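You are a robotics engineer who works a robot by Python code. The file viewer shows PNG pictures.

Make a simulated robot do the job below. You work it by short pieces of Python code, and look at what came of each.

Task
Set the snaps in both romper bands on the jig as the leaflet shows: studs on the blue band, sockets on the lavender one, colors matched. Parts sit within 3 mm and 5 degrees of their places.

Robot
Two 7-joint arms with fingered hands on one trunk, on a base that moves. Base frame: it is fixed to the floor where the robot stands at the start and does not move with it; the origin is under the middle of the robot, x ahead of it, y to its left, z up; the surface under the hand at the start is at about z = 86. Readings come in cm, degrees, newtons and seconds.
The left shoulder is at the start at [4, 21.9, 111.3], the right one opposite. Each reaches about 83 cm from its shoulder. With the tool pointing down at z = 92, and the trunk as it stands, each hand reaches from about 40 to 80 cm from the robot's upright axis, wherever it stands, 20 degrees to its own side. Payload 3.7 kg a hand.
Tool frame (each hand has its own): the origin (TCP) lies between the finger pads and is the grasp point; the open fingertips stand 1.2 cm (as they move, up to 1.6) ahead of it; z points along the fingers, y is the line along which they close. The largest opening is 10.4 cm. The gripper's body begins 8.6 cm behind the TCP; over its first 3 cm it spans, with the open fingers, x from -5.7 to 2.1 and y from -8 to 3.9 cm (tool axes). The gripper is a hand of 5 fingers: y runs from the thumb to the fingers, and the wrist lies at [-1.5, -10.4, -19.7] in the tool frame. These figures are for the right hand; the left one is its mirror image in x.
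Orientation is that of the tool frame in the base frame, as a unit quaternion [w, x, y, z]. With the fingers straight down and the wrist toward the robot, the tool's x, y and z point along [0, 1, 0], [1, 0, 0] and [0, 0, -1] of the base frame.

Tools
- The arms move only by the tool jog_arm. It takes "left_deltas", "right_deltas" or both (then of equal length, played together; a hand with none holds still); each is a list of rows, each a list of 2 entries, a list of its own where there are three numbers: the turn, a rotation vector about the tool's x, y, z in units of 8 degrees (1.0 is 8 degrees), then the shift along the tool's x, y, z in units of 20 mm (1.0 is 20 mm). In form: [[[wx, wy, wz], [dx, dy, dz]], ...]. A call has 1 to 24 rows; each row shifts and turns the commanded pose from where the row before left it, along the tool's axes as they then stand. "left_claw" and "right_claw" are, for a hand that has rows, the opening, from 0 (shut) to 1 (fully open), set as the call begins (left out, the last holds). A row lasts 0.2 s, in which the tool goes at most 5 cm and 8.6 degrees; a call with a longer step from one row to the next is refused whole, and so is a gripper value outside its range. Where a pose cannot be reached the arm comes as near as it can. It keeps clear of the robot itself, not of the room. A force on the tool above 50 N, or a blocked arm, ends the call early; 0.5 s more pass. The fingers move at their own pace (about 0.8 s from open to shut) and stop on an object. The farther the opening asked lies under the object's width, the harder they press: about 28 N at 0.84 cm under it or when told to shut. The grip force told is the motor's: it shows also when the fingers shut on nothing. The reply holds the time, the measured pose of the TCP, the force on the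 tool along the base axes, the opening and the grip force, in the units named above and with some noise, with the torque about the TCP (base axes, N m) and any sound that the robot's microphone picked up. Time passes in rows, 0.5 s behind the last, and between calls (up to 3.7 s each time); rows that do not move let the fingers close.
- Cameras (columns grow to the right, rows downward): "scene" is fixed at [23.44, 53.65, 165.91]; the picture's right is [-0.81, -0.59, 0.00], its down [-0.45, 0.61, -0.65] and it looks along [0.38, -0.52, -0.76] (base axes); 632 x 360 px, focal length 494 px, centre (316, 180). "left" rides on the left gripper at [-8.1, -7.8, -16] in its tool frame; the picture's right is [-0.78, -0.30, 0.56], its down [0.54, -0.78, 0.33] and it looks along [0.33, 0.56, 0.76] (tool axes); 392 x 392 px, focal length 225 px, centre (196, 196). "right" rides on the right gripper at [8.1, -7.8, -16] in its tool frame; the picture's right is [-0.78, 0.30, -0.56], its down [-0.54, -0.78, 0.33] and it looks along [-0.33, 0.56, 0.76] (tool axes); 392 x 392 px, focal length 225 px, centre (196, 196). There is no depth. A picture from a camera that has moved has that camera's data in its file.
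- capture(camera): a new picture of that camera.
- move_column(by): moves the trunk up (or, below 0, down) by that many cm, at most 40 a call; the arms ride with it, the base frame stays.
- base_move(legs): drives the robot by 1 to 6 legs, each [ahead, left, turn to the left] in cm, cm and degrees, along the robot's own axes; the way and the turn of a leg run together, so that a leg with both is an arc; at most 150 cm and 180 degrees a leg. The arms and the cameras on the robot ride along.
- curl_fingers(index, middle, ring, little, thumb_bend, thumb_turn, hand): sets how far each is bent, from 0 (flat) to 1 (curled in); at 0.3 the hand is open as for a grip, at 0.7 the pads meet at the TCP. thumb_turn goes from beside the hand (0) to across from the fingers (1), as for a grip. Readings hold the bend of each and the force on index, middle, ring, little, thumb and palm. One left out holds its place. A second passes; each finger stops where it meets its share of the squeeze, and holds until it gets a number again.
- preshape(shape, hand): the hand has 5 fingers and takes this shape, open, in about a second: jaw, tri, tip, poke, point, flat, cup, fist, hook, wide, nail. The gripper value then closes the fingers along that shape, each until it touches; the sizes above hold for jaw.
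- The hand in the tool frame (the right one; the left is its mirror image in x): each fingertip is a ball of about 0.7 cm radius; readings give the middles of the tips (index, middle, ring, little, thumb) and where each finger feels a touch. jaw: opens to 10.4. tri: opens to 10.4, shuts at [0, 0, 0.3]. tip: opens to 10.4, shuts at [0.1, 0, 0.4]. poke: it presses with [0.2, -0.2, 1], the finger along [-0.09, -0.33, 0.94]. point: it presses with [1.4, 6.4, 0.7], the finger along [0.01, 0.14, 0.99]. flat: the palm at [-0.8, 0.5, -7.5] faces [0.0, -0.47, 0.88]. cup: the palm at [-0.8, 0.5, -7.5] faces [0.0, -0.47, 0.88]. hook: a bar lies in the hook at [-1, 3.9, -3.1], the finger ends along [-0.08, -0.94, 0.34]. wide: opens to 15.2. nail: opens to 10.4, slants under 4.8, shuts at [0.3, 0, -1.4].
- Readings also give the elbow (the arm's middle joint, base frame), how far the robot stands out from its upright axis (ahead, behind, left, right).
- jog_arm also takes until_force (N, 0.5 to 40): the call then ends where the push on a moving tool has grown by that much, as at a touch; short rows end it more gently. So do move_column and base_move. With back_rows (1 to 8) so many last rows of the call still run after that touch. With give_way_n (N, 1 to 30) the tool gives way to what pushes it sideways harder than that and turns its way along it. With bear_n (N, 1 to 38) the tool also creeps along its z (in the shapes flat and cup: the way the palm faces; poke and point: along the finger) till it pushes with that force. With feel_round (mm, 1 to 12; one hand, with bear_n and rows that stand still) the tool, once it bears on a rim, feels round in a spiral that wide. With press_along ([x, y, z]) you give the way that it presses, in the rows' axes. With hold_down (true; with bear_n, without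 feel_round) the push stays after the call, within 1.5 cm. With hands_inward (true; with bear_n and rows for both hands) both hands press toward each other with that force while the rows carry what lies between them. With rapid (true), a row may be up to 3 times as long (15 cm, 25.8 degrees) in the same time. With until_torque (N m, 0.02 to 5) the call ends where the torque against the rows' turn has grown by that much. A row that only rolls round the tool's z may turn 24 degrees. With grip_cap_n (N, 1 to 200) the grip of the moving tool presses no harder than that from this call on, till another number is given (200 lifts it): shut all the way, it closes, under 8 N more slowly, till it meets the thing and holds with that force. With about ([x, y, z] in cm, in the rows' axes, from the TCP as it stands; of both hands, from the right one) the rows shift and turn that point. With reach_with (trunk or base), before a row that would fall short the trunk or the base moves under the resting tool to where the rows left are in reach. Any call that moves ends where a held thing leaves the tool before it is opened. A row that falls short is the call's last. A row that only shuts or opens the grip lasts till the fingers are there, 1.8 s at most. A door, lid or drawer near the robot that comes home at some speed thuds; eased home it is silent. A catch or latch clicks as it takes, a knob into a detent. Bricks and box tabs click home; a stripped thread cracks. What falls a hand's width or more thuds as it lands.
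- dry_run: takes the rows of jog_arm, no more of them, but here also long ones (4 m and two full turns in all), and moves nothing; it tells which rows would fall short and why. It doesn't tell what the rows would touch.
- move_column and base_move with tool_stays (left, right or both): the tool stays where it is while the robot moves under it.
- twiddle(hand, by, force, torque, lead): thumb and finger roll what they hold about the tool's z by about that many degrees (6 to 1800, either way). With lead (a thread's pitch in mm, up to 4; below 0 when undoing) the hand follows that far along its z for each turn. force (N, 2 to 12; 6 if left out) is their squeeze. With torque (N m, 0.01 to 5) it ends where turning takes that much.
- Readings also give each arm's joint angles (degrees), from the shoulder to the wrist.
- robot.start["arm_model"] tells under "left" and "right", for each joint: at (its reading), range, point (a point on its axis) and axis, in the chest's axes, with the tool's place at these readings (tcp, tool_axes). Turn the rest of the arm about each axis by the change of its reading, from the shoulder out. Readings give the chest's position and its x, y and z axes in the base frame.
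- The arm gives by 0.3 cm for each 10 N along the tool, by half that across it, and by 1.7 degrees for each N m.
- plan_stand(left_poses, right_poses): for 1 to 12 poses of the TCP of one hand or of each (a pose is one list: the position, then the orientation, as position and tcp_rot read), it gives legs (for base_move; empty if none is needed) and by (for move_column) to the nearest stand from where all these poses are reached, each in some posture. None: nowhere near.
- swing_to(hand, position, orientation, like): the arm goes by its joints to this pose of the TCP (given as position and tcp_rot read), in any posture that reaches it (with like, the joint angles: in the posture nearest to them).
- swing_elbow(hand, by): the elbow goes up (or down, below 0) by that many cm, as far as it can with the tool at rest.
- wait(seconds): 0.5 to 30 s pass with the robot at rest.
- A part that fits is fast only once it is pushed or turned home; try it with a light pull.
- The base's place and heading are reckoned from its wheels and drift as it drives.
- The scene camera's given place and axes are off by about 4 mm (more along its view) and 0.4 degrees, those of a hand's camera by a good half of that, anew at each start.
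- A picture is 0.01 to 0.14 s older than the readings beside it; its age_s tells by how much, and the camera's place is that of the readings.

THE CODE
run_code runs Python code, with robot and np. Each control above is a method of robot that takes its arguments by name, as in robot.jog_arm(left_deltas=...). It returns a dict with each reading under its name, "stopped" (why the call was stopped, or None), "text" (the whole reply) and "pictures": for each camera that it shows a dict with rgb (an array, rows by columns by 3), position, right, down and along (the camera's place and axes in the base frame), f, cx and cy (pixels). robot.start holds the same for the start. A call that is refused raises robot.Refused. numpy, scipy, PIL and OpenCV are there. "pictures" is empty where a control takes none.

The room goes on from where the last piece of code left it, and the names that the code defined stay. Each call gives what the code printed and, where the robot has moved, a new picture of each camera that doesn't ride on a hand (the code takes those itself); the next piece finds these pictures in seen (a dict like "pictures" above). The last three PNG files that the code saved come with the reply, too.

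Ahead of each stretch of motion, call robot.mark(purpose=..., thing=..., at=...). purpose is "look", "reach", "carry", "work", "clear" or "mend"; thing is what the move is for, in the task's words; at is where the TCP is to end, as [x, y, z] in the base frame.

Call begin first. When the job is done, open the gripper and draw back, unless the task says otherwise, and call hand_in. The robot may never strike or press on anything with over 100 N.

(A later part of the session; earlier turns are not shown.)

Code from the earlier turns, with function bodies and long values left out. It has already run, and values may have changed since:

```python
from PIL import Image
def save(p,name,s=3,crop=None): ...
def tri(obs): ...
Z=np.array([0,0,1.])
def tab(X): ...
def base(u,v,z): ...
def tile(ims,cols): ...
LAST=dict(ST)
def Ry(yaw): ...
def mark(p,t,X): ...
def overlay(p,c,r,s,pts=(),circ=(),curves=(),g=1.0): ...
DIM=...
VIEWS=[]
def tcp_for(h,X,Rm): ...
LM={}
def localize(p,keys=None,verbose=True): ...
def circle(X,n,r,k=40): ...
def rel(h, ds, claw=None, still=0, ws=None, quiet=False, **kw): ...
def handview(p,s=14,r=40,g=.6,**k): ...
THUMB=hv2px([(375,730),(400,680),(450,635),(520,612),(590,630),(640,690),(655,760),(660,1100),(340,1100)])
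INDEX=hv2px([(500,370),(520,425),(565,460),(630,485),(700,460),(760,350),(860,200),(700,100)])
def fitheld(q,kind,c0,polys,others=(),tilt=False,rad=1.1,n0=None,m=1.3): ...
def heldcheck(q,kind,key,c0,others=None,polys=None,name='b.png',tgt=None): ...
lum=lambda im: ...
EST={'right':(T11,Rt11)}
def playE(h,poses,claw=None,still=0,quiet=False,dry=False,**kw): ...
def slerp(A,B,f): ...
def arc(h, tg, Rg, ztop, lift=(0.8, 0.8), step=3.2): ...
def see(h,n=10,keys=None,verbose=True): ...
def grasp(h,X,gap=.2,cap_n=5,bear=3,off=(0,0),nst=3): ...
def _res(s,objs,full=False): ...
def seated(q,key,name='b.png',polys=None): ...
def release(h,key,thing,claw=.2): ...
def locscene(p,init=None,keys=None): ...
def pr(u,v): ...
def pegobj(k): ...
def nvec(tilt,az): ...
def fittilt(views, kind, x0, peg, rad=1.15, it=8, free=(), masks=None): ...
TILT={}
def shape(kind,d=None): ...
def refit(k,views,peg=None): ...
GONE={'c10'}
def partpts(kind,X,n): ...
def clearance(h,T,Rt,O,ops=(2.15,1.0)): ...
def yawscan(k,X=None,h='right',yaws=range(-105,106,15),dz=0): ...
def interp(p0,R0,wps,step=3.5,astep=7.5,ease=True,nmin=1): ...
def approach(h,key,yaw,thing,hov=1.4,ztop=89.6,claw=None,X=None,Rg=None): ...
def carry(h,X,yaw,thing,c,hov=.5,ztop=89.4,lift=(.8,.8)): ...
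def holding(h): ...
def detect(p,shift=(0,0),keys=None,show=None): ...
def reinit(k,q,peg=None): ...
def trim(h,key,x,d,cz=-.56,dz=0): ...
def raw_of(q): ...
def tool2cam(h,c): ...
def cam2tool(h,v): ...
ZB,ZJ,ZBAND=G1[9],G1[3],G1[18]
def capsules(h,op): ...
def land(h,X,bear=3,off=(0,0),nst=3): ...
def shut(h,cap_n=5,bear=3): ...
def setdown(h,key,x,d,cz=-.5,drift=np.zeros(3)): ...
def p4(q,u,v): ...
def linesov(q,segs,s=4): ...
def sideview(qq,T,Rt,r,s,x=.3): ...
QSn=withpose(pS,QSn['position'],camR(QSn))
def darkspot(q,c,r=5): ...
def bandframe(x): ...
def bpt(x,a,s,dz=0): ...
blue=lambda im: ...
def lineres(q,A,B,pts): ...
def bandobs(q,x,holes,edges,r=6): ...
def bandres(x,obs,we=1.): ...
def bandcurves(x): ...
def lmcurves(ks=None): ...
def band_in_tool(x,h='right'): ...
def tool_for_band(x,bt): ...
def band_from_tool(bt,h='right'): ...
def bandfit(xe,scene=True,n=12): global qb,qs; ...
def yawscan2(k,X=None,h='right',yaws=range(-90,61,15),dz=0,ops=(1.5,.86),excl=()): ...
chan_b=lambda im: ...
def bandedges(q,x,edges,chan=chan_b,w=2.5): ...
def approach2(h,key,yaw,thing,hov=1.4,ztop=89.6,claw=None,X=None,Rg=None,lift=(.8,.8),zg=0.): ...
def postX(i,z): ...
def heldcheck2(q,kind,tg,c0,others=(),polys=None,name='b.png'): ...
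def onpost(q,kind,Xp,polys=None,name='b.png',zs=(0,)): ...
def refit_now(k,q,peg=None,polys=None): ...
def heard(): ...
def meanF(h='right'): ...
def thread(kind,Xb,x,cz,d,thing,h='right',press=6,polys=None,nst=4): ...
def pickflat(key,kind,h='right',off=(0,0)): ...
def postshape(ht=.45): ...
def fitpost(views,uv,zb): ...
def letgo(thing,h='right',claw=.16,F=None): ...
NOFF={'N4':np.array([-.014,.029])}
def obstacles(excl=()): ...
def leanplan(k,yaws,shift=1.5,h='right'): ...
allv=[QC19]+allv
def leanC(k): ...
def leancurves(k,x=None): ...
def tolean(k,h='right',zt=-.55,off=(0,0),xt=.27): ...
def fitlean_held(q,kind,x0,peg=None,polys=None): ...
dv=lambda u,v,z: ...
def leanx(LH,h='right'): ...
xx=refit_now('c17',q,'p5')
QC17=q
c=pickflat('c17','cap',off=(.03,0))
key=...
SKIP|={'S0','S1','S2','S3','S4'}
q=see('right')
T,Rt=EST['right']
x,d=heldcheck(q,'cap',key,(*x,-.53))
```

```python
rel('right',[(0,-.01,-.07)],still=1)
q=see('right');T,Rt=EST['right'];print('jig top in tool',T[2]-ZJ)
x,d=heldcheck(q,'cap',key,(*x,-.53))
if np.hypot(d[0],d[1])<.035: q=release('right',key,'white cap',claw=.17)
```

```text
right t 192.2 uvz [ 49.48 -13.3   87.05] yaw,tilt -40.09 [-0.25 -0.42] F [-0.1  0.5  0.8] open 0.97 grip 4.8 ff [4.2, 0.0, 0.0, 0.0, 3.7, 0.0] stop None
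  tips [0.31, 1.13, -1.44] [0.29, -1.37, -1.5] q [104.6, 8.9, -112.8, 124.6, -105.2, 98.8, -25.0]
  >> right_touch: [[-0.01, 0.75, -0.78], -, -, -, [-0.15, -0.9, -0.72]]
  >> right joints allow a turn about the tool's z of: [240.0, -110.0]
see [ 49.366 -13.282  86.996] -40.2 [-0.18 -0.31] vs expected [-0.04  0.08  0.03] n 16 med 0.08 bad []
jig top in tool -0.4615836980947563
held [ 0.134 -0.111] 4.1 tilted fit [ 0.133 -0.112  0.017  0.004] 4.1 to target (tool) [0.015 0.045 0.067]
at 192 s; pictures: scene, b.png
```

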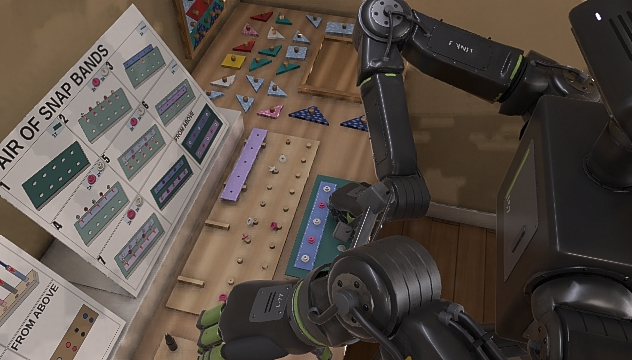

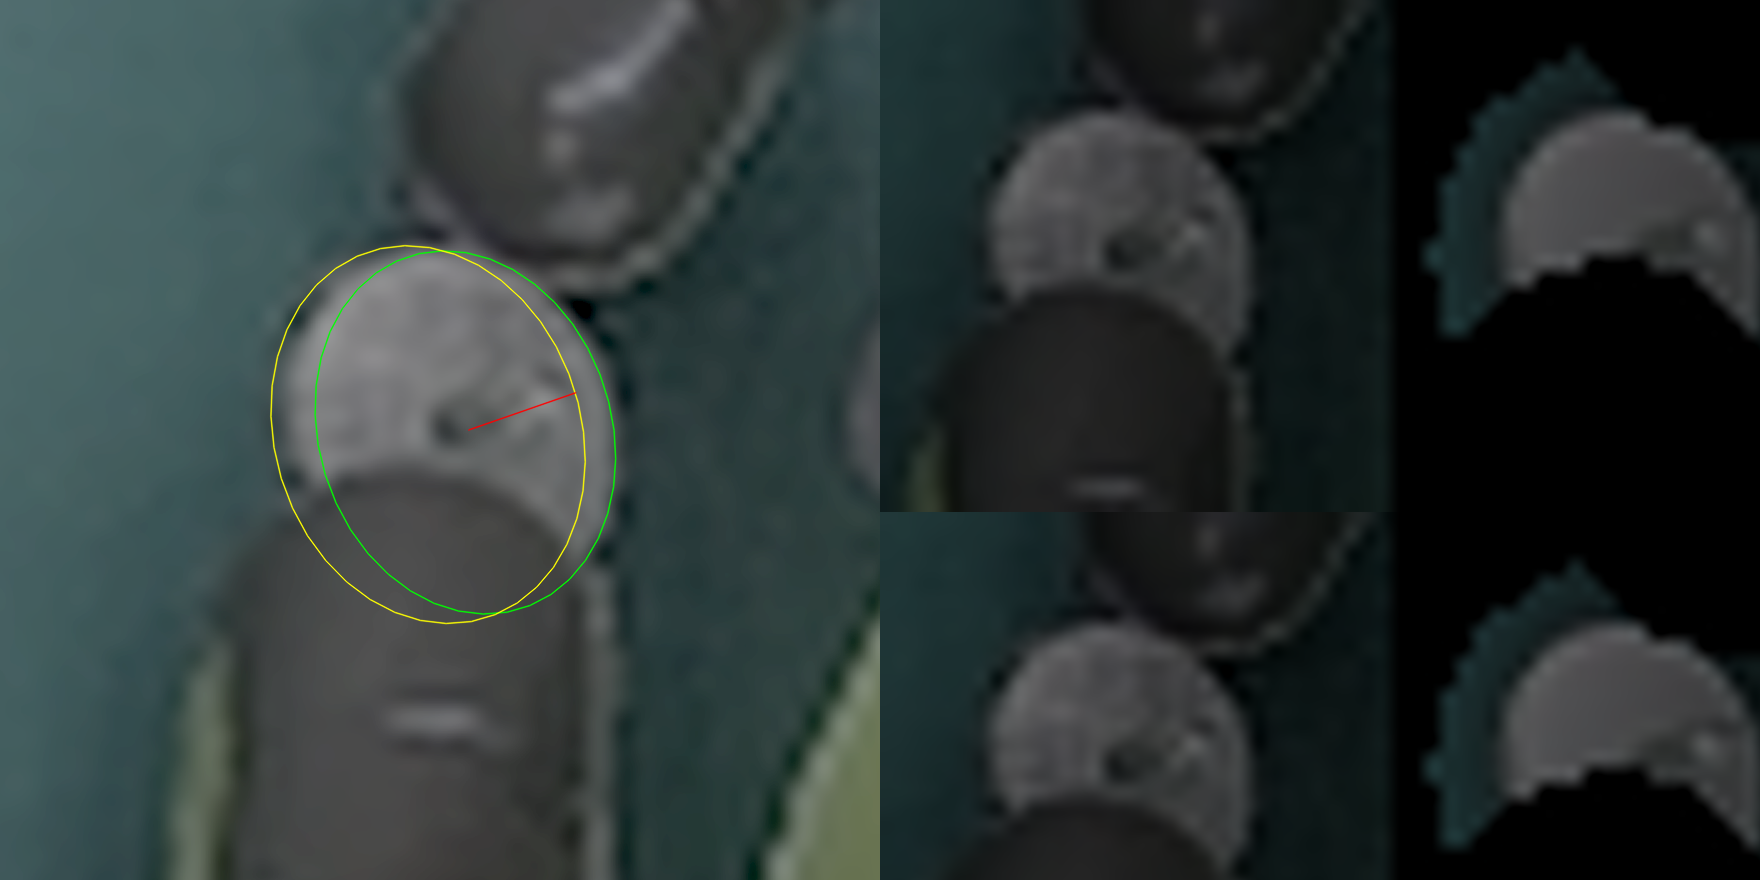

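```python
q=release('right',key,'white cap',claw=.17)
allv=[QC17]+allv
for k in('c4','k5','k16'):
    kind,x0,peg=TILT[k];x_,e,v=fittilt(allv,kind,x0,peg);print(k,x0.round(2),x_.round(2),round(e,1),len(v));TILT[k][1]=x_
leanplan('c8',(-98,-95,-92,-89))
```

```text
right t 193.2 uvz [ 49.5  -13.3   87.05] yaw,tilt -40.09 [-0.25 -0.42] F [-0.4 -0.1  1.3] open 1.7 grip 0.0 ff [0.1, 0.1, 0.1, 0.0, 0.0, 0.0] stop None
  tips [0.34, 1.48, -1.47] [0.15, -1.62, -1.5] q [104.6, 8.9, -112.8, 124.6, -105.3, 98.8, -25.0]
  >> right joints allow a turn about the tool's z of: [240.0, -110.0]
see [ 49.383 -13.275  86.994] -40.2 [-0.21 -0.31] vs expected [ 0.02  0.01 -0.  ] n 16 med 0.07 bad []
N2 seated fit uv offset [-0.046  0.028] 5.1
c4 [ 67.62  -6.86   0.55  46.86 -38.88] [ 67.55  -6.85   0.52  53.47 -37.36] 7.0 6
k5 [ 67.69 -10.71   0.45  47.3   23.15] [ 67.69 -10.71   0.45  46.68  22.81] 6.3 6
k16 [ 62.99 -10.83   0.47  43.94  28.56] [ 62.99 -10.83   0.47  44.12  28.57] 5.2 7
c8 pinch [ 67.79 -24.73  87.09] peg dist 0.97 flat [ 68.29 -24.89  86.61] ideal -104.1
  yaw -98 0.07 k9 0.14 k9 every row is in reach
  yaw -95 0.14 k9 0.29 k9 every row is in reach
  yaw -92 0.24 k9 0.44 k9 every row is in reach
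  yaw -89 0.29 q7 0.43 q7 every row is in reach
at 193 s; pictures: scene, b.png
```

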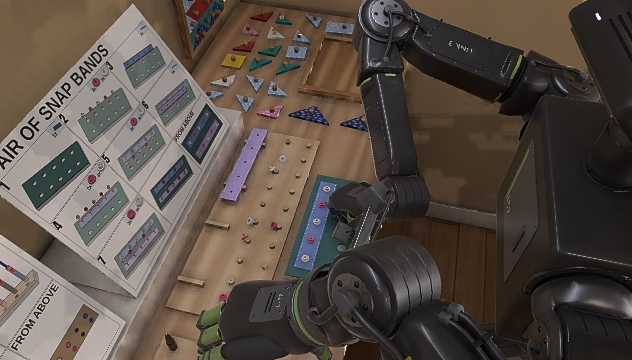

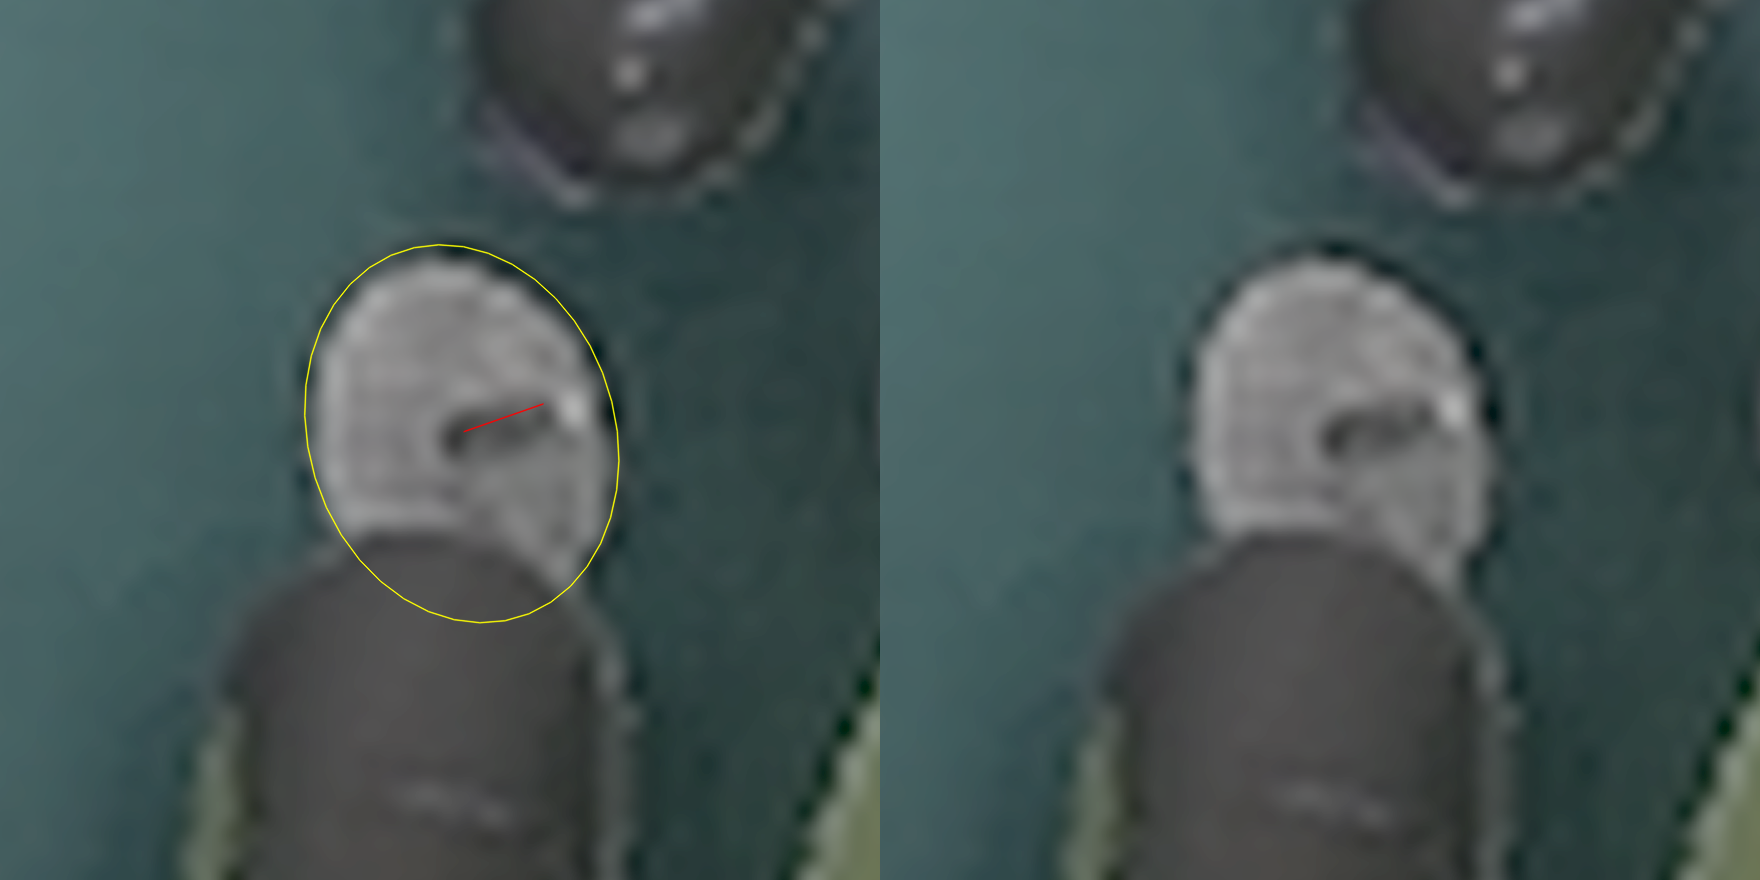

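```python
NOFF['N2']=np.array([-.046,.028])
q49=localize(VIEWS[49],verbose=False)
qs=dict(QSn)
for nm,a,b in(('icon',(274,45),(131,214)),('bl corner',(96,51),(136.5,296.5))):
    X,e=tri([(q49,*a),(qs,*b)]);print(nm,tab(X).round(1),e)
Xp=leanC('c8')-Z*.1;Rg=Ry(-92);T=tcp_for('right',Xp,Rg);print('camera',tab(T+Rg@np.array([8.1,-7.8,-16])).round(1),'wrist',tab(T+Rg@np.array([-1.5,-10.4,-19.7])).round(1))
```

```text
icon [83.2  0.9 99.7] [array([-0.56, -0.17]), array([ 0.1 , -0.26])]
bl corner [79.2 11.3 92.2] [array([-0.03,  0.01]), array([-0.01, -0.01])]
camera [ 75.9 -17.3 102.6] wrist [ 66.4 -14.4 106.3]
at 193 s; pictures: none, as the robot has not moved
```

```python
k='c8';Xp=leanC(k)-Z*.1
q=approach2('right',k,-92,'white cap',hov=1.3,ztop=89.7,claw=.165,X=Xp)
x_,v=fitlean_held(q,'cap',TILT[k][1],'q7',[THUMB+[-2,4],INDEX+[2,-4]])
save(overlay(q,(197,232),35,14,curves=leancurves(k),g=.6),'b.png',1)
```

```text
right t 195.9 uvz [ 67.65 -24.95  87.94] yaw,tilt -91.89 [-0.07  0.25] F [ 0.   0.9 -0.3] open 1.71 grip 0.0 ff [0.0, 0.0, 0.0, 0.0, 0.0, 0.0] stop None
  tips [0.34, 1.48, -1.47] [0.15, -1.62, -1.5] q [102.2, 14.4, -117.3, 75.2, -91.3, 101.5, -32.0]
  >> right joints allow a turn about the tool's z of: [220.0, -120.0]
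see [ 67.567 -24.814  87.847] -91.83 [0.01 0.21] vs expected [ 0.05  0.05 -0.04] n 7 med 0.07 bad []
part in tool [ 0.22 -0.09  0.76]
lean fit [ 67.72 -24.7    0.53  47.57 -13.41] 5.7
at 196 s; pictures: scene, a.png, b.png
```

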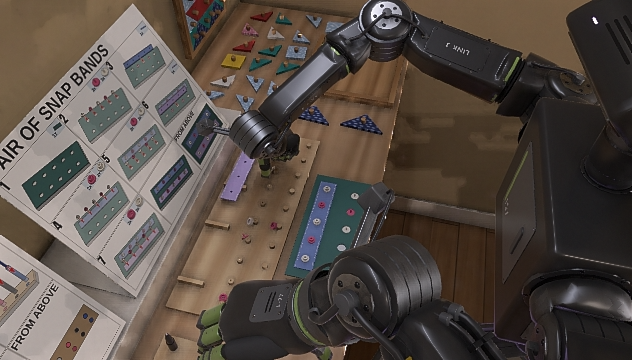

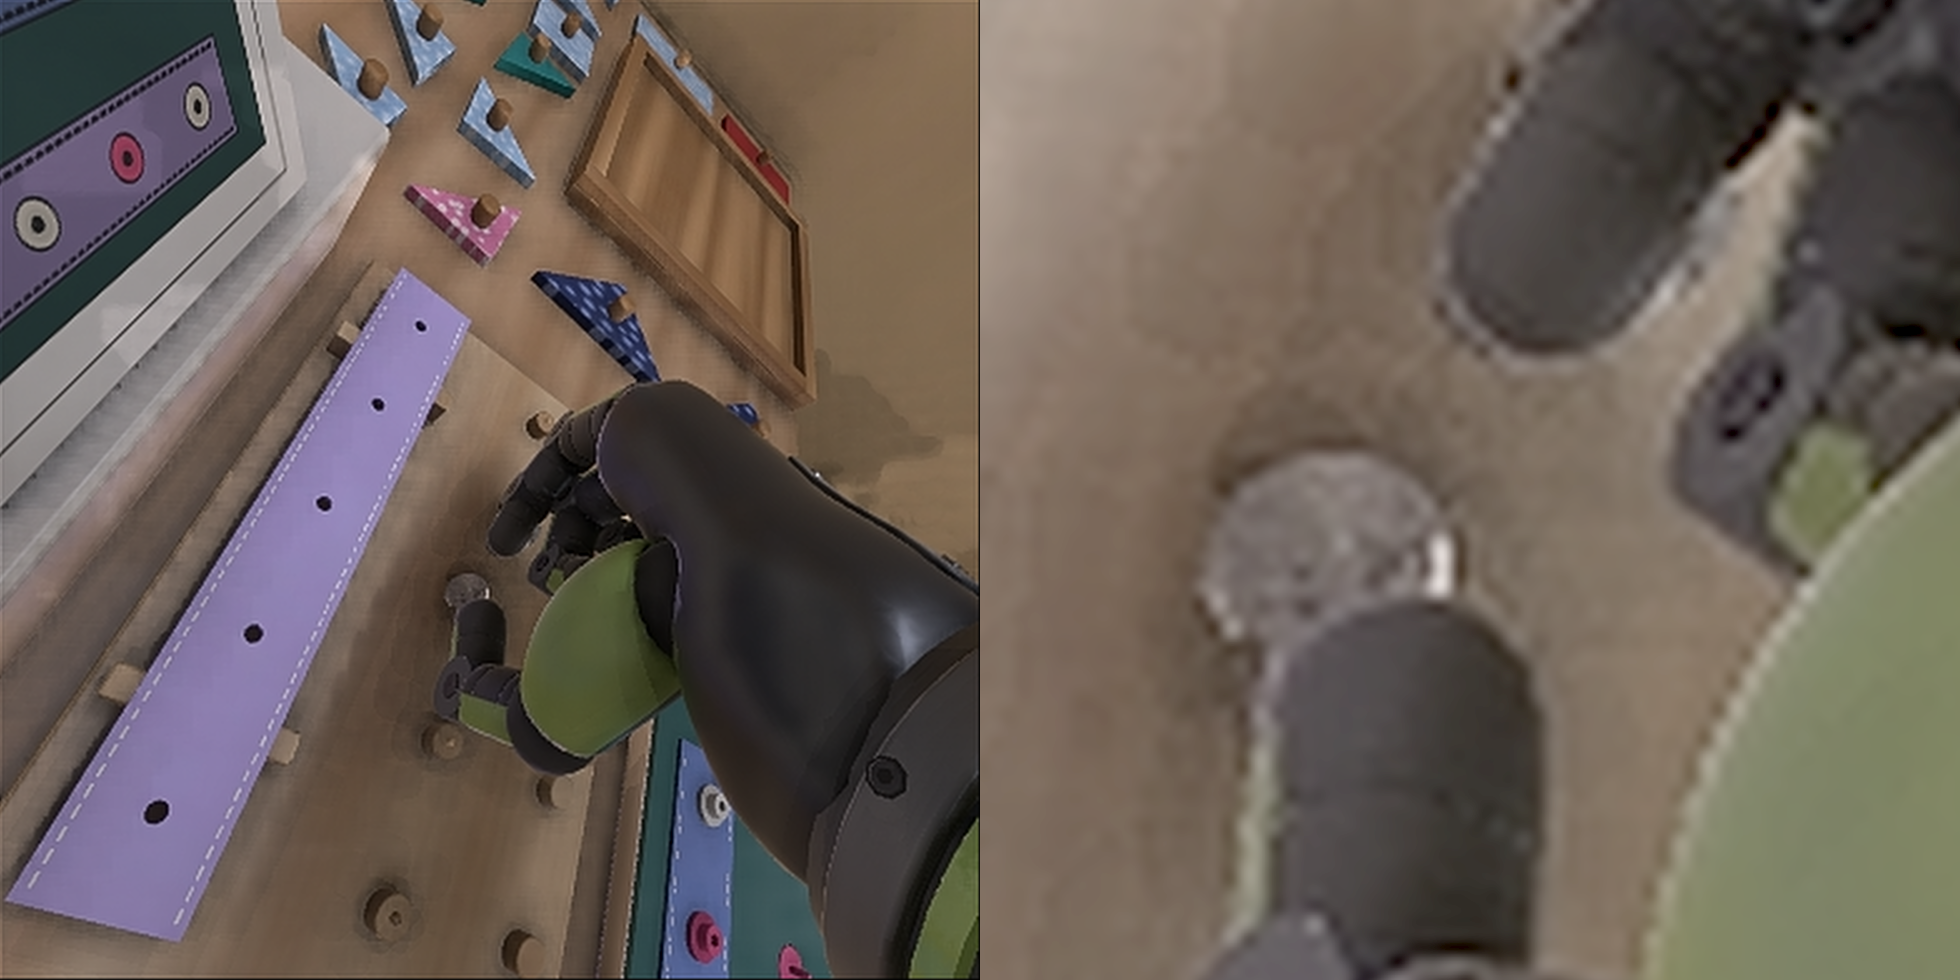

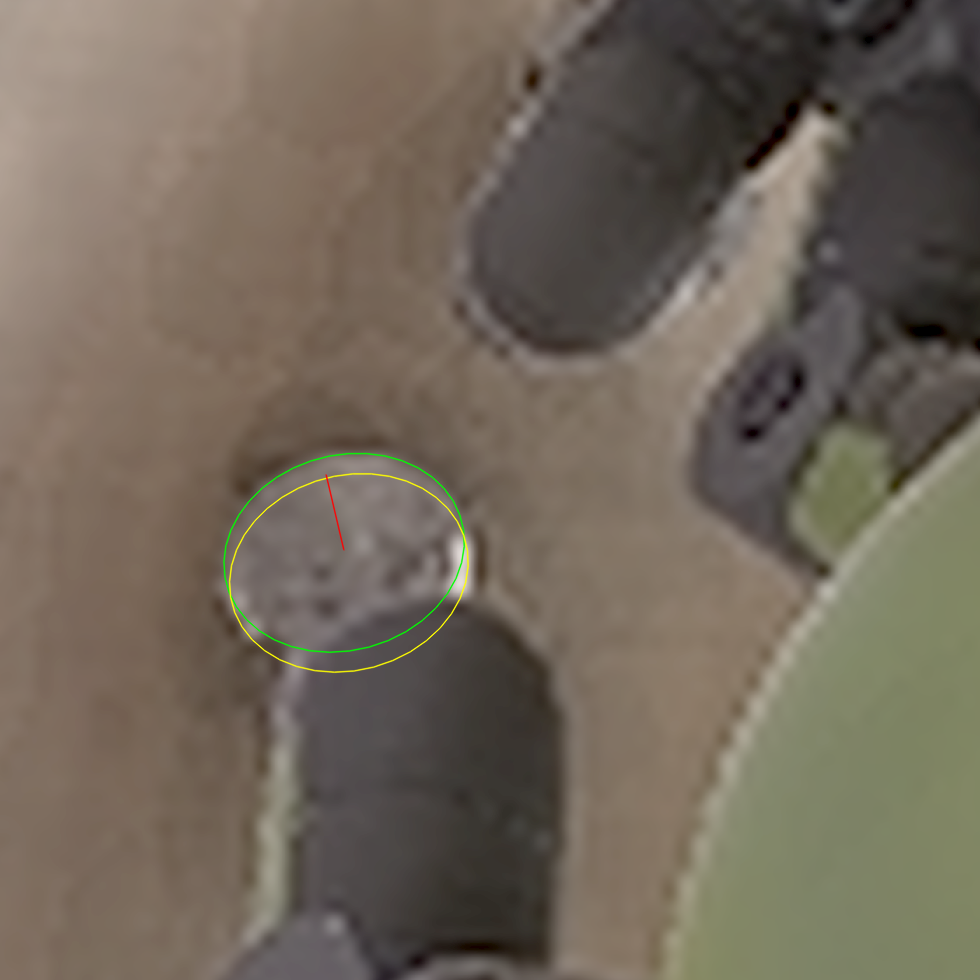

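```python
QC8=q
TILT['c8'][1]=(TILT['c8'][1]+x_)/2
q,c=tolean('c8',off=(.01,-.02),zt=-.57)
if np.abs(c-[.27,-.12,-.57]).max()<.1:
    rel('right',[],still=4,claw=0,grip_cap_n=3.5)
    q=see('right')
    x_,v=fitlean_held(q,'cap',TILT['c8'][1],'q7')
    save(tile([overlay(q,(197,232),25,18,curves=leancurves('c8'),g=.6),overlay(q,(197,232),25,18,curves=leancurves('c8',x_),g=.6)],2),'c.png',1)
```

```text
right t 197.0 uvz [ 67.58 -24.83  86.56] yaw,tilt -91.89 [0.16 0.2 ] F [-0.1  0.   0.3] open 1.71 grip 0.1 ff [0.0, 0.0, 0.0, 0.1, 0.0, 0.0] stop None
  tips [0.34, 1.48, -1.47] [0.15, -1.62, -1.5] q [100.9, 14.2, -117.7, 75.3, -92.0, 100.5, -31.2]
  >> right joints allow a turn about the tool's z of: [220.0, -120.0]
see [ 67.472 -24.767  86.524] -91.78 [0.04 0.18] vs expected [-0.06  0.05 -0.01] n 6 med 0.08 bad []
part in tool [ 0.32 -0.05 -0.58]
right t 198.5 uvz [ 67.6  -24.83  86.56] yaw,tilt -91.89 [0.16 0.2 ] F [ 0.3  0.3 -0.1] open 0.85 grip 2.4 ff [4.0, 0.0, 0.0, 0.1, 3.9, 0.0] stop None
  tips [0.36, 1.06, -1.28] [0.26, -1.45, -1.54] q [100.9, 14.2, -117.7, 75.2, -92.0, 100.5, -31.3]
  >> right_touch: [[0.23, 0.56, -0.74], -, -, -, [0.42, -0.74, -1.04]]
  >> right joints allow a turn about the tool's z of: [220.0, -120.0]
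see [ 67.475 -24.759  86.53 ] -91.79 [0.03 0.21] vs expected [0.   0.01 0.01] n 6 med 0.08 bad []
lean fit [ 67.75 -24.69   0.42  47.27 -18.22] 6.5
at 199 s; pictures: scene, b.png, c.png
```

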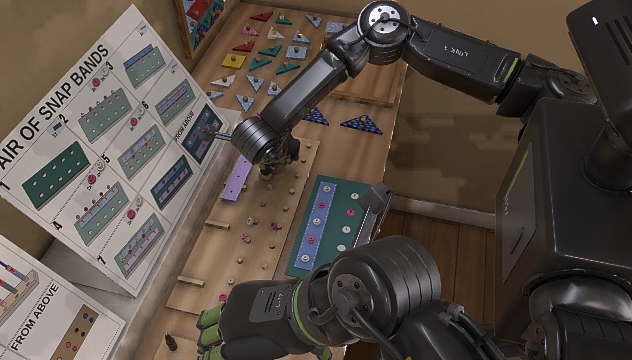

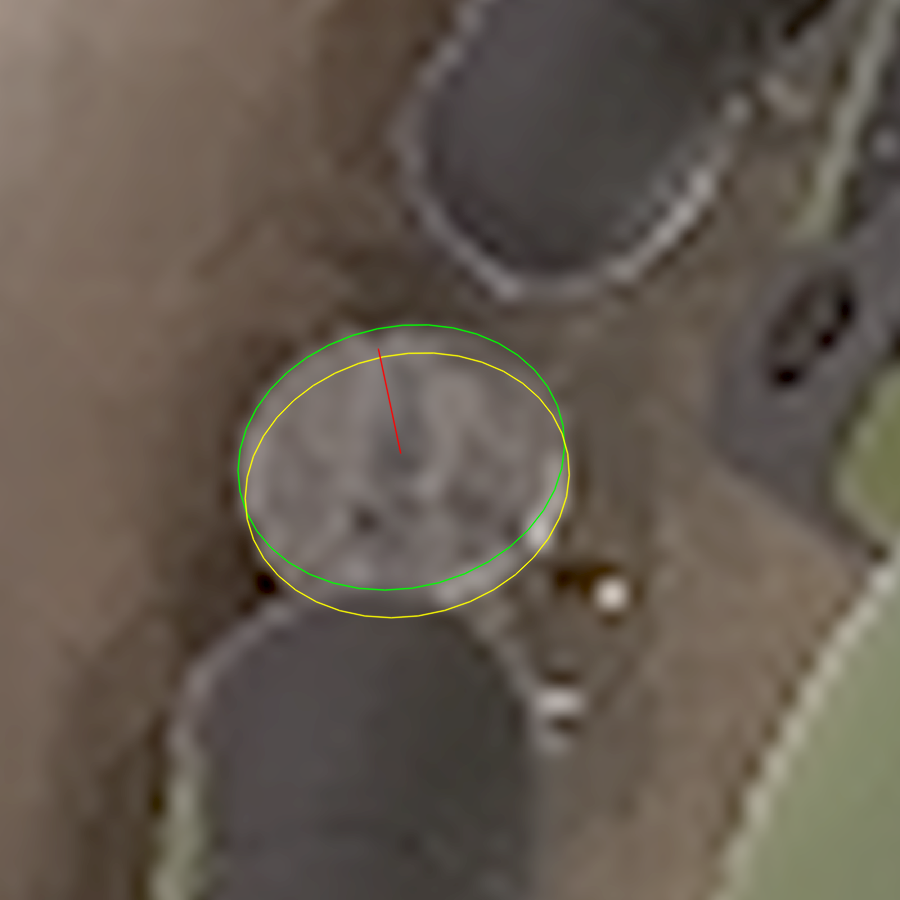

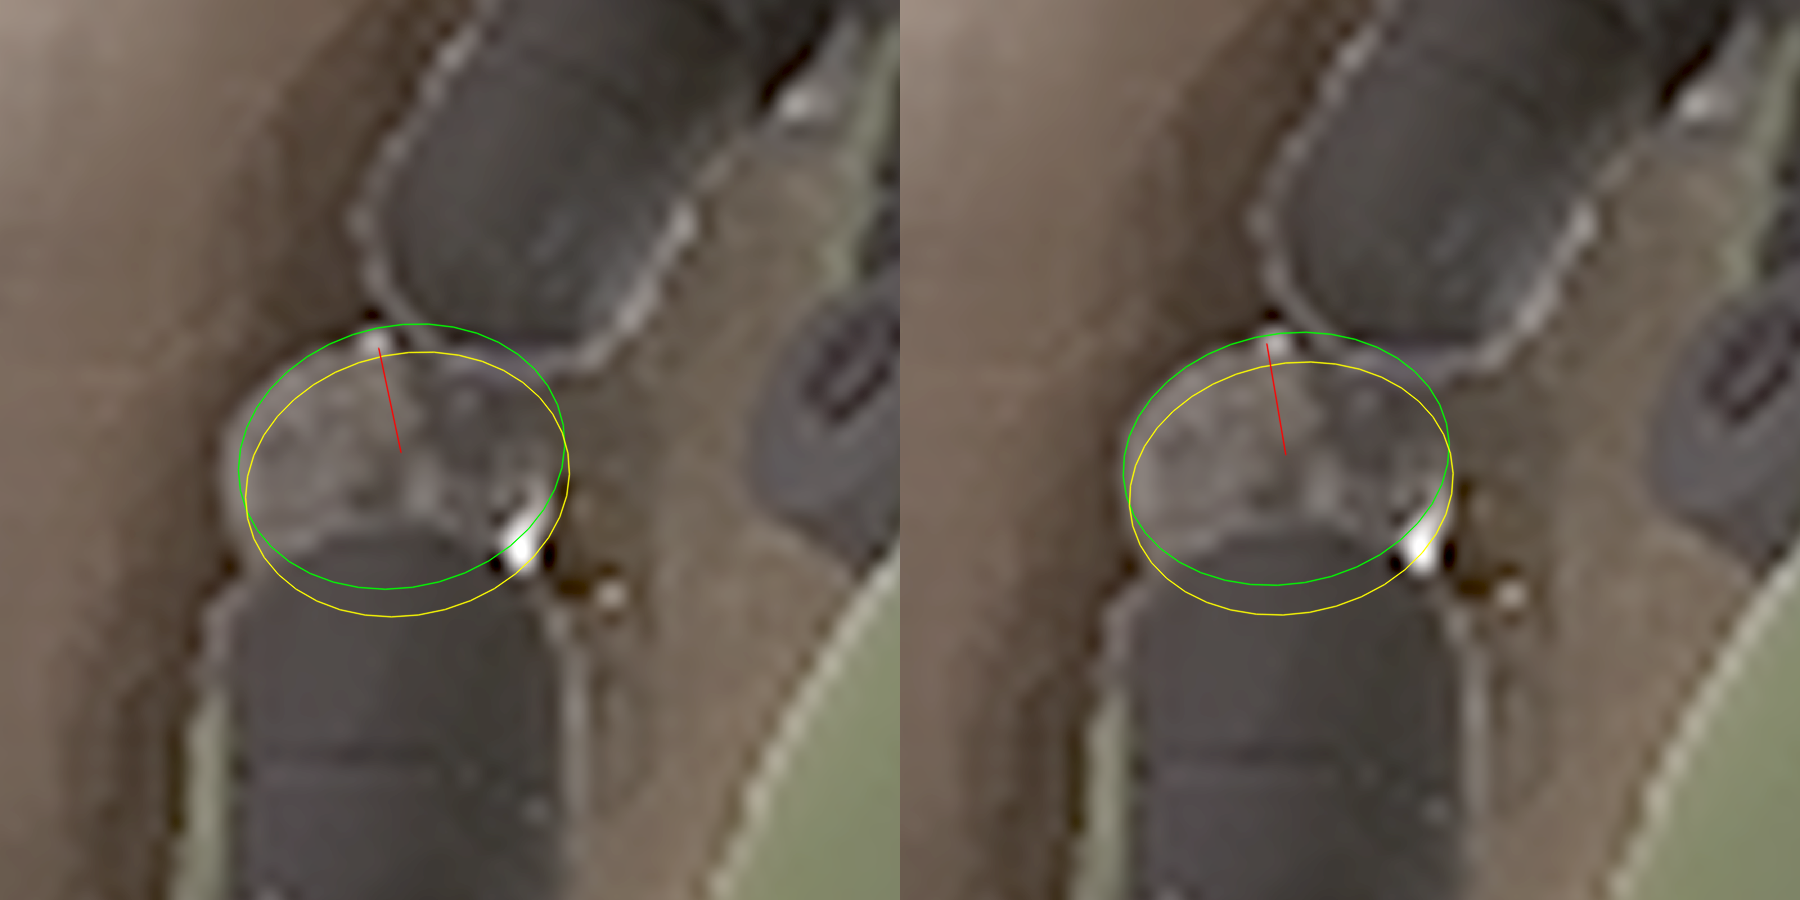

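```python
def drawroll(k,moves,thing,back=.19,az=None,bear=2.5,h='right',nst=4):
    T,Rt=EST[h];poses=[(T+dv(*a),Rt) for a in moves]
    az=TILT[k][1][4] if az is None else az;b=Rt.T@dv(-np.cos(np.radians(az)),-np.sin(np.radians(az)),0)*back
    mark('carry',thing,poses[-1][0]+Rt@b-Z*.5)
    playE(h,poses)
    if LAST['stopped']: return None
    rel(h,[(b[0]*f,b[1]*f,.05) for f in(.42,.37,.21)],still=nst,bear_n=bear)
    q=see(h);T,Rt=EST[h];cz=T[2]-ZB;kind=TILT[k][0];print('board in tool',round(cz,3))
    x1,e1,v1=fitheld(q,kind,(.3,-.14,cz),[THUMB,INDEX]);x2,e2,v2=fitheld(q,kind,(.3,-.14,cz),[THUMB,INDEX],tilt=True);print(x1.round(3),round(e1,1),x2.round(3),round(e2,1))
    C=T+Rt@np.array([*x1,cz]);D=DIM[kind];t=D['t'] if kind=='cap' else D['h']
    cs=[(circle(C+Z*t,Z,D['r']),(0,255,0)),(np.array([C+Z*t,C+Z*D['h']]),(255,0,0))]
    save(tile([handview(q,s=18,r=25),handview(q,s=18,r=25,curves=cs)],2),'b.png',1)
    return np.array([*x1,cz])
c=drawroll('c8',((.15,-.03,.12),(.5,-.08,.17),(.85,-.1,.14),(.98,-.1,.1)),'white cap')
```

```text
right t 199.8 uvz [ 68.42 -24.86  86.72] yaw,tilt -91.89 [0.16 0.2 ] F [-0.4  0.4 -0.2] open 0.85 grip 3.2 ff [3.9, 0.0, 0.1, 0.0, 3.8, 0.0] stop None
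  tips [0.36, 1.06, -1.28] [0.26, -1.45, -1.54] q [100.4, 13.2, -117.8, 72.0, -92.2, 100.3, -33.4]
  >> right_touch: [[0.16, 0.59, -0.74], -, -, -, [0.35, -0.86, -1.06]]
  >> right joints allow a turn about the tool's z of: [70.0, -120.0]
right t 201.7 uvz [ 68.2  -24.91  86.36] yaw,tilt -91.89 [0.14 0.09] F [-0.9  0.4  1.1] open 0.82 grip 2.7 ff [3.5, 0.0, 0.0, 0.1, 4.1, 0.0] stop None
  tips [0.41, 1.0, -1.29] [0.26, -1.45, -1.54] q [100.1, 13.4, -117.9, 72.6, -92.4, 100.0, -32.9]
  >> right_touch: [[0.42, 0.56, -0.81], -, -, -, [0.3, -0.89, -0.94]]
  >> right joints allow a turn about the tool's z of: [210.0, -120.0]
see [ 68.261 -24.848  86.24 ] -91.77 [0.12 0.14] vs expected [-0.19  0.01 -0.39] n 7 med 0.08 bad []
board in tool -0.373
[ 0.359 -0.176] 5.6 [ 0.321 -0.218  0.057  0.081] 5.6
at 202 s; pictures: scene, b.png
```

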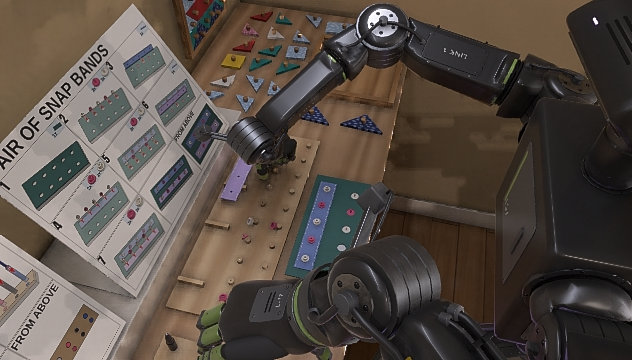

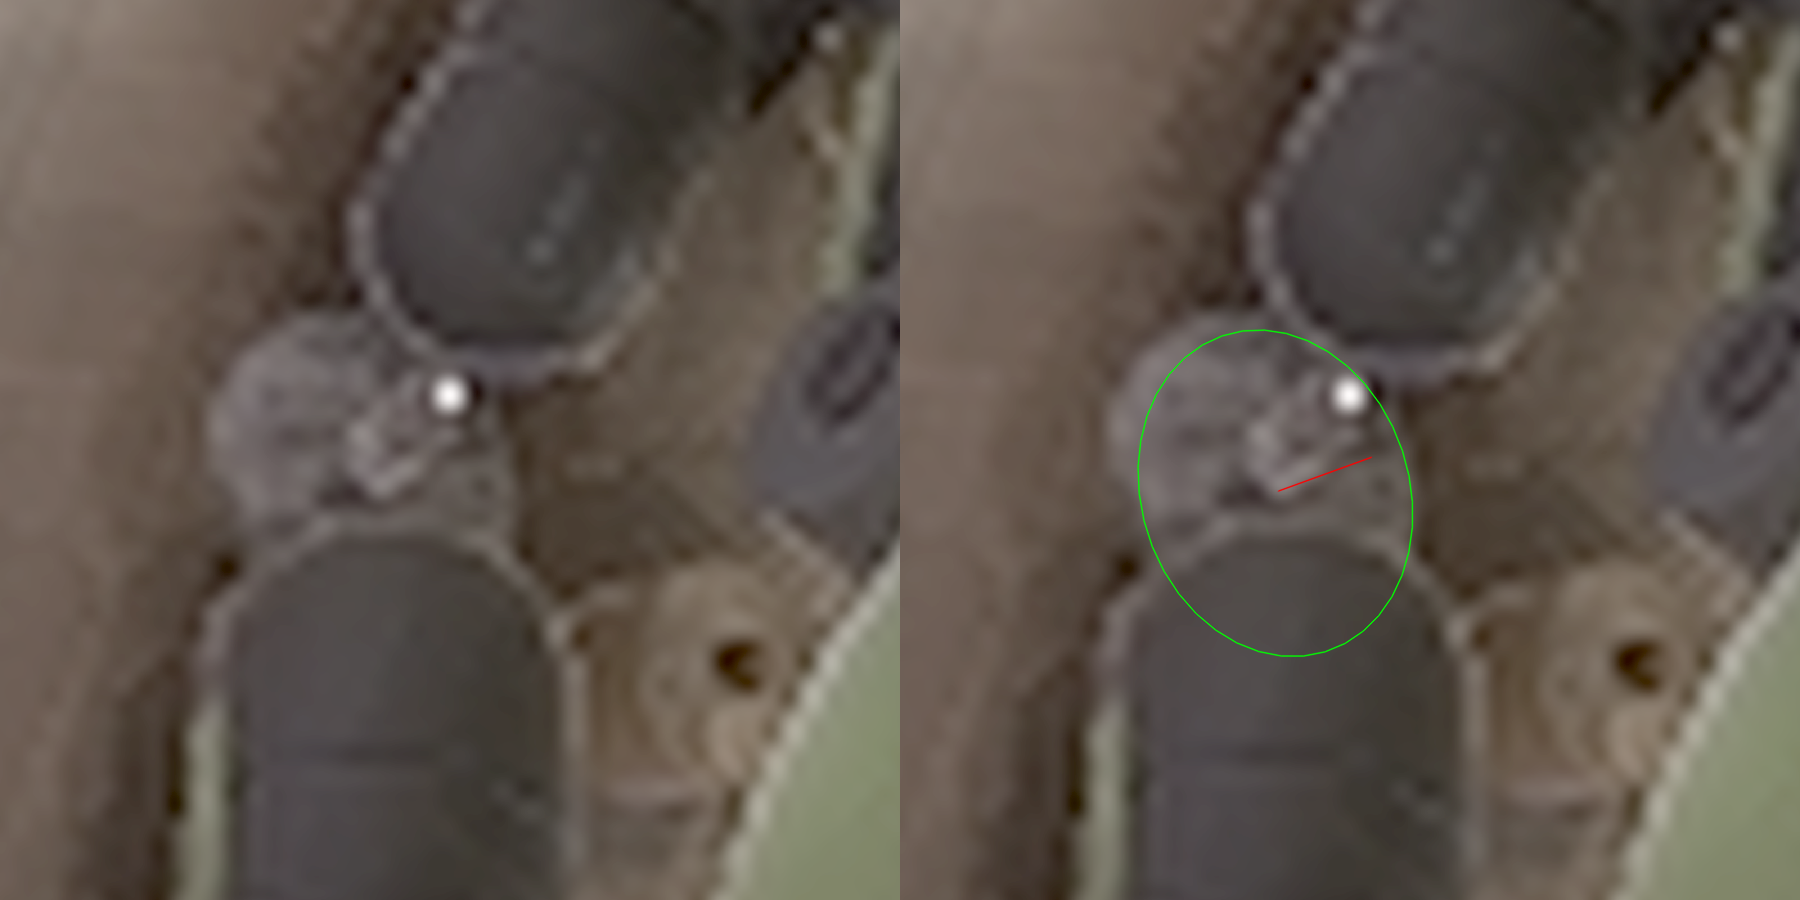

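```python
rel('right',[(.08,0,0)],still=3,claw=.145,bear_n=3)
q=see('right');T,Rt=EST['right'];cz=T[2]-ZB;print('board in tool',round(cz,3))
PO=[THUMB+[-1,3],INDEX+[2,-3]]
x1,e1,v1=fitheld(q,'cap',(.3,-.1,cz),PO);x2,e2,v2=fitheld(q,'cap',(.3,-.1,cz),PO,tilt=True);print(x1.round(3),round(e1,1),x2.round(3),round(e2,1))
C=T+Rt@np.array([*x1,cz]);cs=[(circle(C+Z*.21,Z,.755),(0,255,0)),(np.array([C+Z*.21,C+Z*.97]),(255,0,0))]
save(tile([handview(q,s=18,r=25),handview(q,s=18,r=25,curves=cs)],2),'b.png',1)
```

```text
right t 203.4 uvz [ 68.37 -24.83  86.2 ] yaw,tilt -91.89 [0.25 0.07] F [-0.7  0.1  3. ] open 1.58 grip 0.1 ff [3.4, 0.1, 0.0, 0.0, 0.0, 0.0] stop None
  tips [0.27, 1.49, -1.39] [0.28, -1.68, -1.49] q [99.8, 13.2, -118.0, 72.0, -92.6, 99.9, -33.1]
  >> right_touch: [[0.61, 1.49, -0.68], -, -, -, -]
  >> right joints allow a turn about the tool's z of: [80.0, -120.0]
see [ 68.392 -24.848  86.023] -91.84 [0.19 0.11] vs expected [ 0.13  0.   -0.22] n 7 med 0.09 bad []
board in tool -0.59
[ 0.476 -0.179] 5.0 [ 0.438 -0.145 -0.115  0.103] 5.0
at 203 s; pictures: scene, b.png
```

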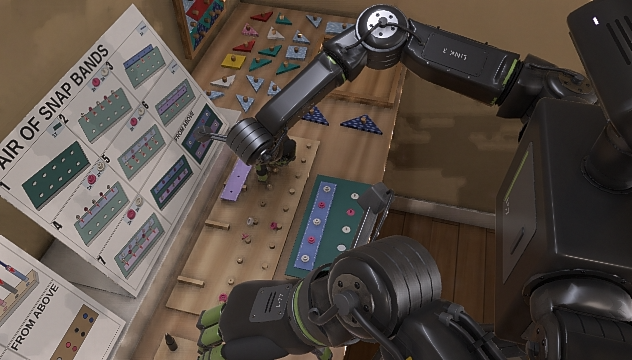

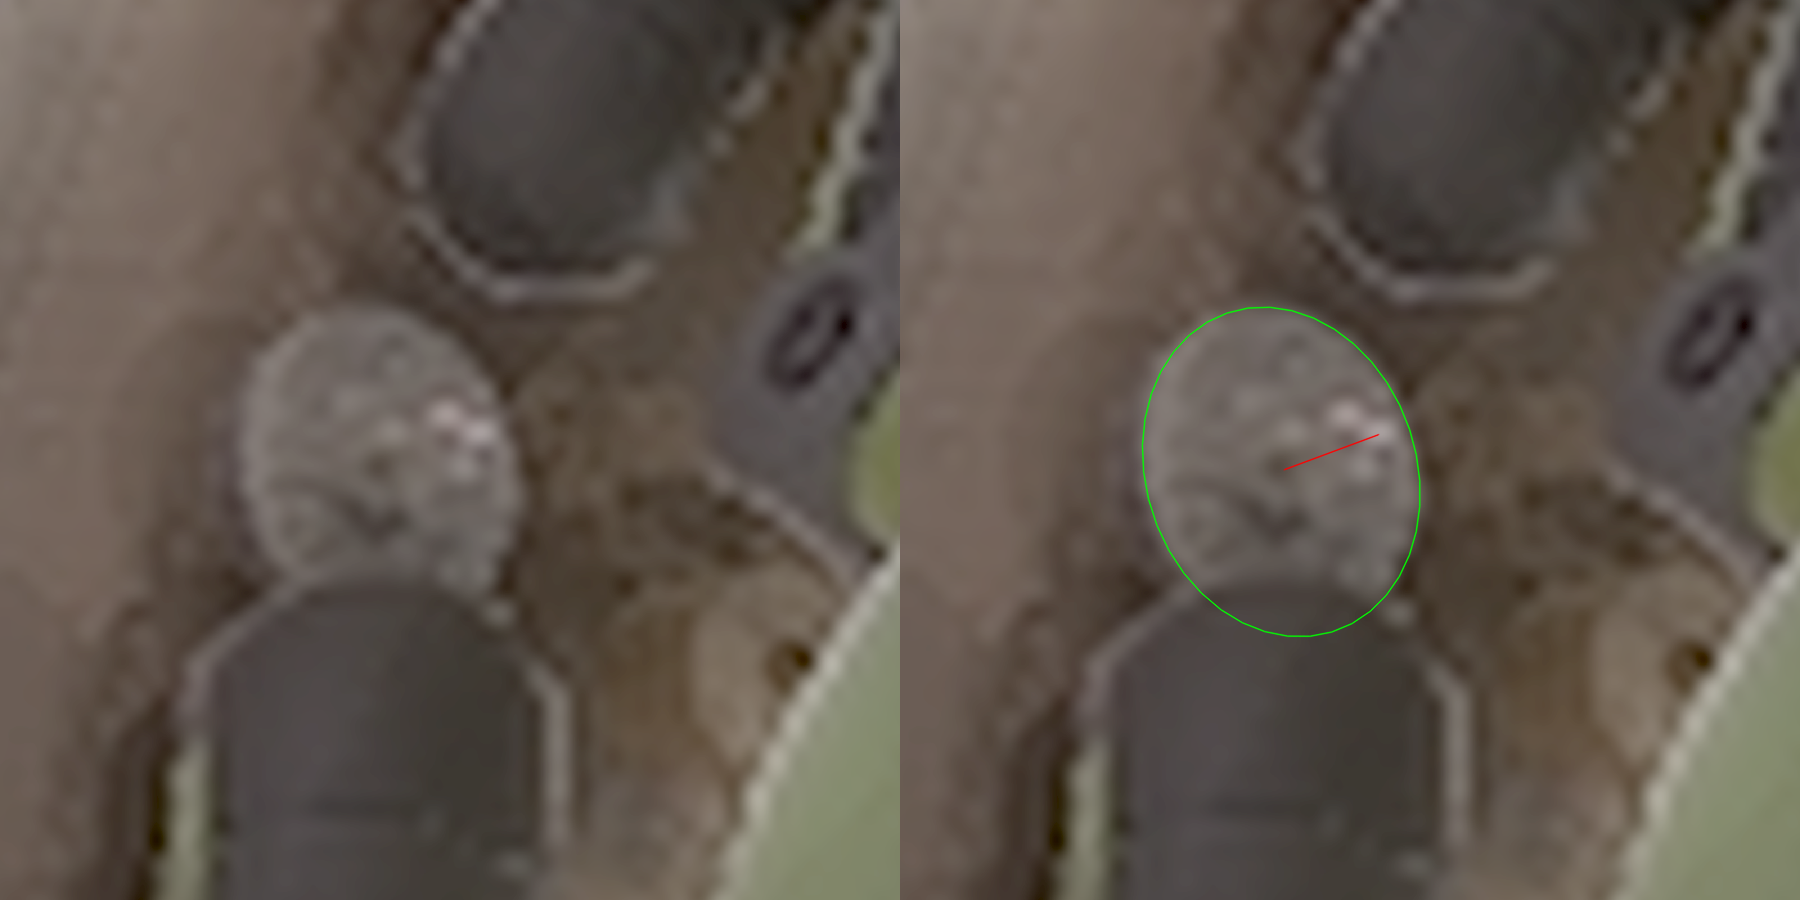

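```python
rel('right',[(.19,-.04,0)],still=1,bear_n=2.5,quiet=True)
q=shut('right');T,Rt=EST['right'];cz=T[2]-ZB
x1,e,v=fitheld(q,'cap',(.3,-.1,cz),[THUMB,INDEX]);print('holding',holding('right'),x1.round(3),round(cz,3),round(e,1))
Image.fromarray(handview(q,s=16,r=22)).save('c.png')
if holding('right') and .1<x1[0]<.5:
    GONE.add('c8');SKIP.discard('q7');c=np.array([*x1,-.55])
    key='N0';SKIP.add(key)
    q=carry('right',base(*LM[key][1]),-15,'white cap',c,hov=.6,ztop=89.8)
    x,d=heldcheck(q,'cap',key,c)
```

```text
right t 205.6 uvz [ 68.65 -24.8   86.16] yaw,tilt -91.78 [0.14 0.09] F [ 0.6 -0.4  3.3] open 1.07 grip 4.8 ff [4.9, 0.1, 0.1, 0.1, 4.7, 0.0] stop None
  tips [0.3, 1.09, -1.41] [0.35, -1.41, -1.47] q [99.7, 13.0, -118.0, 71.6, -92.6, 99.8, -33.3]
  >> right_touch: [[0.26, 0.78, -0.93], -, -, -, [0.21, -0.77, -0.87]]
  >> right joints allow a turn about the tool's z of: [60.0, -120.0]
see [ 68.535 -24.808  86.01 ] -91.82 [0.07 0.14] vs expected [ 0.14  0.04 -0.01] n 7 med 0.03 bad []
holding True [ 0.358 -0.063] -0.603 5.3
right t 208.9 uvz [49.49 -5.1  87.42] yaw,tilt -15.21 [-0.15  0.05] F [-0.5  0.5 -0.2] open 1.02 grip 5.1 ff [3.0, 0.0, 0.0, 0.1, 4.3, 0.0] stop None
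  tips [0.3, 1.09, -1.41] [0.35, -1.41, -1.47] q [107.4, 1.0, -111.2, 121.2, -112.0, 89.5, -42.6]
  >> right_touch: [[0.07, 0.59, -0.84], -, -, -, [0.2, -0.85, -0.94]]
  >> right joints allow a turn about the tool's z of: [270.0, -100.0]
see [49.397 -5.187 87.39 ] -15.05 [-0.21  0.24] vs expected [-0.05 -0.1  -0.12] n 16 med 0.12 bad []
held [ 0.37  -0.069] 5.2 tilted fit [ 0.359 -0.076  0.017  0.059] 5.1 to target (tool) [0.101 0.03  0.484]
at 209 s; pictures: scene, c.png, b.png
```

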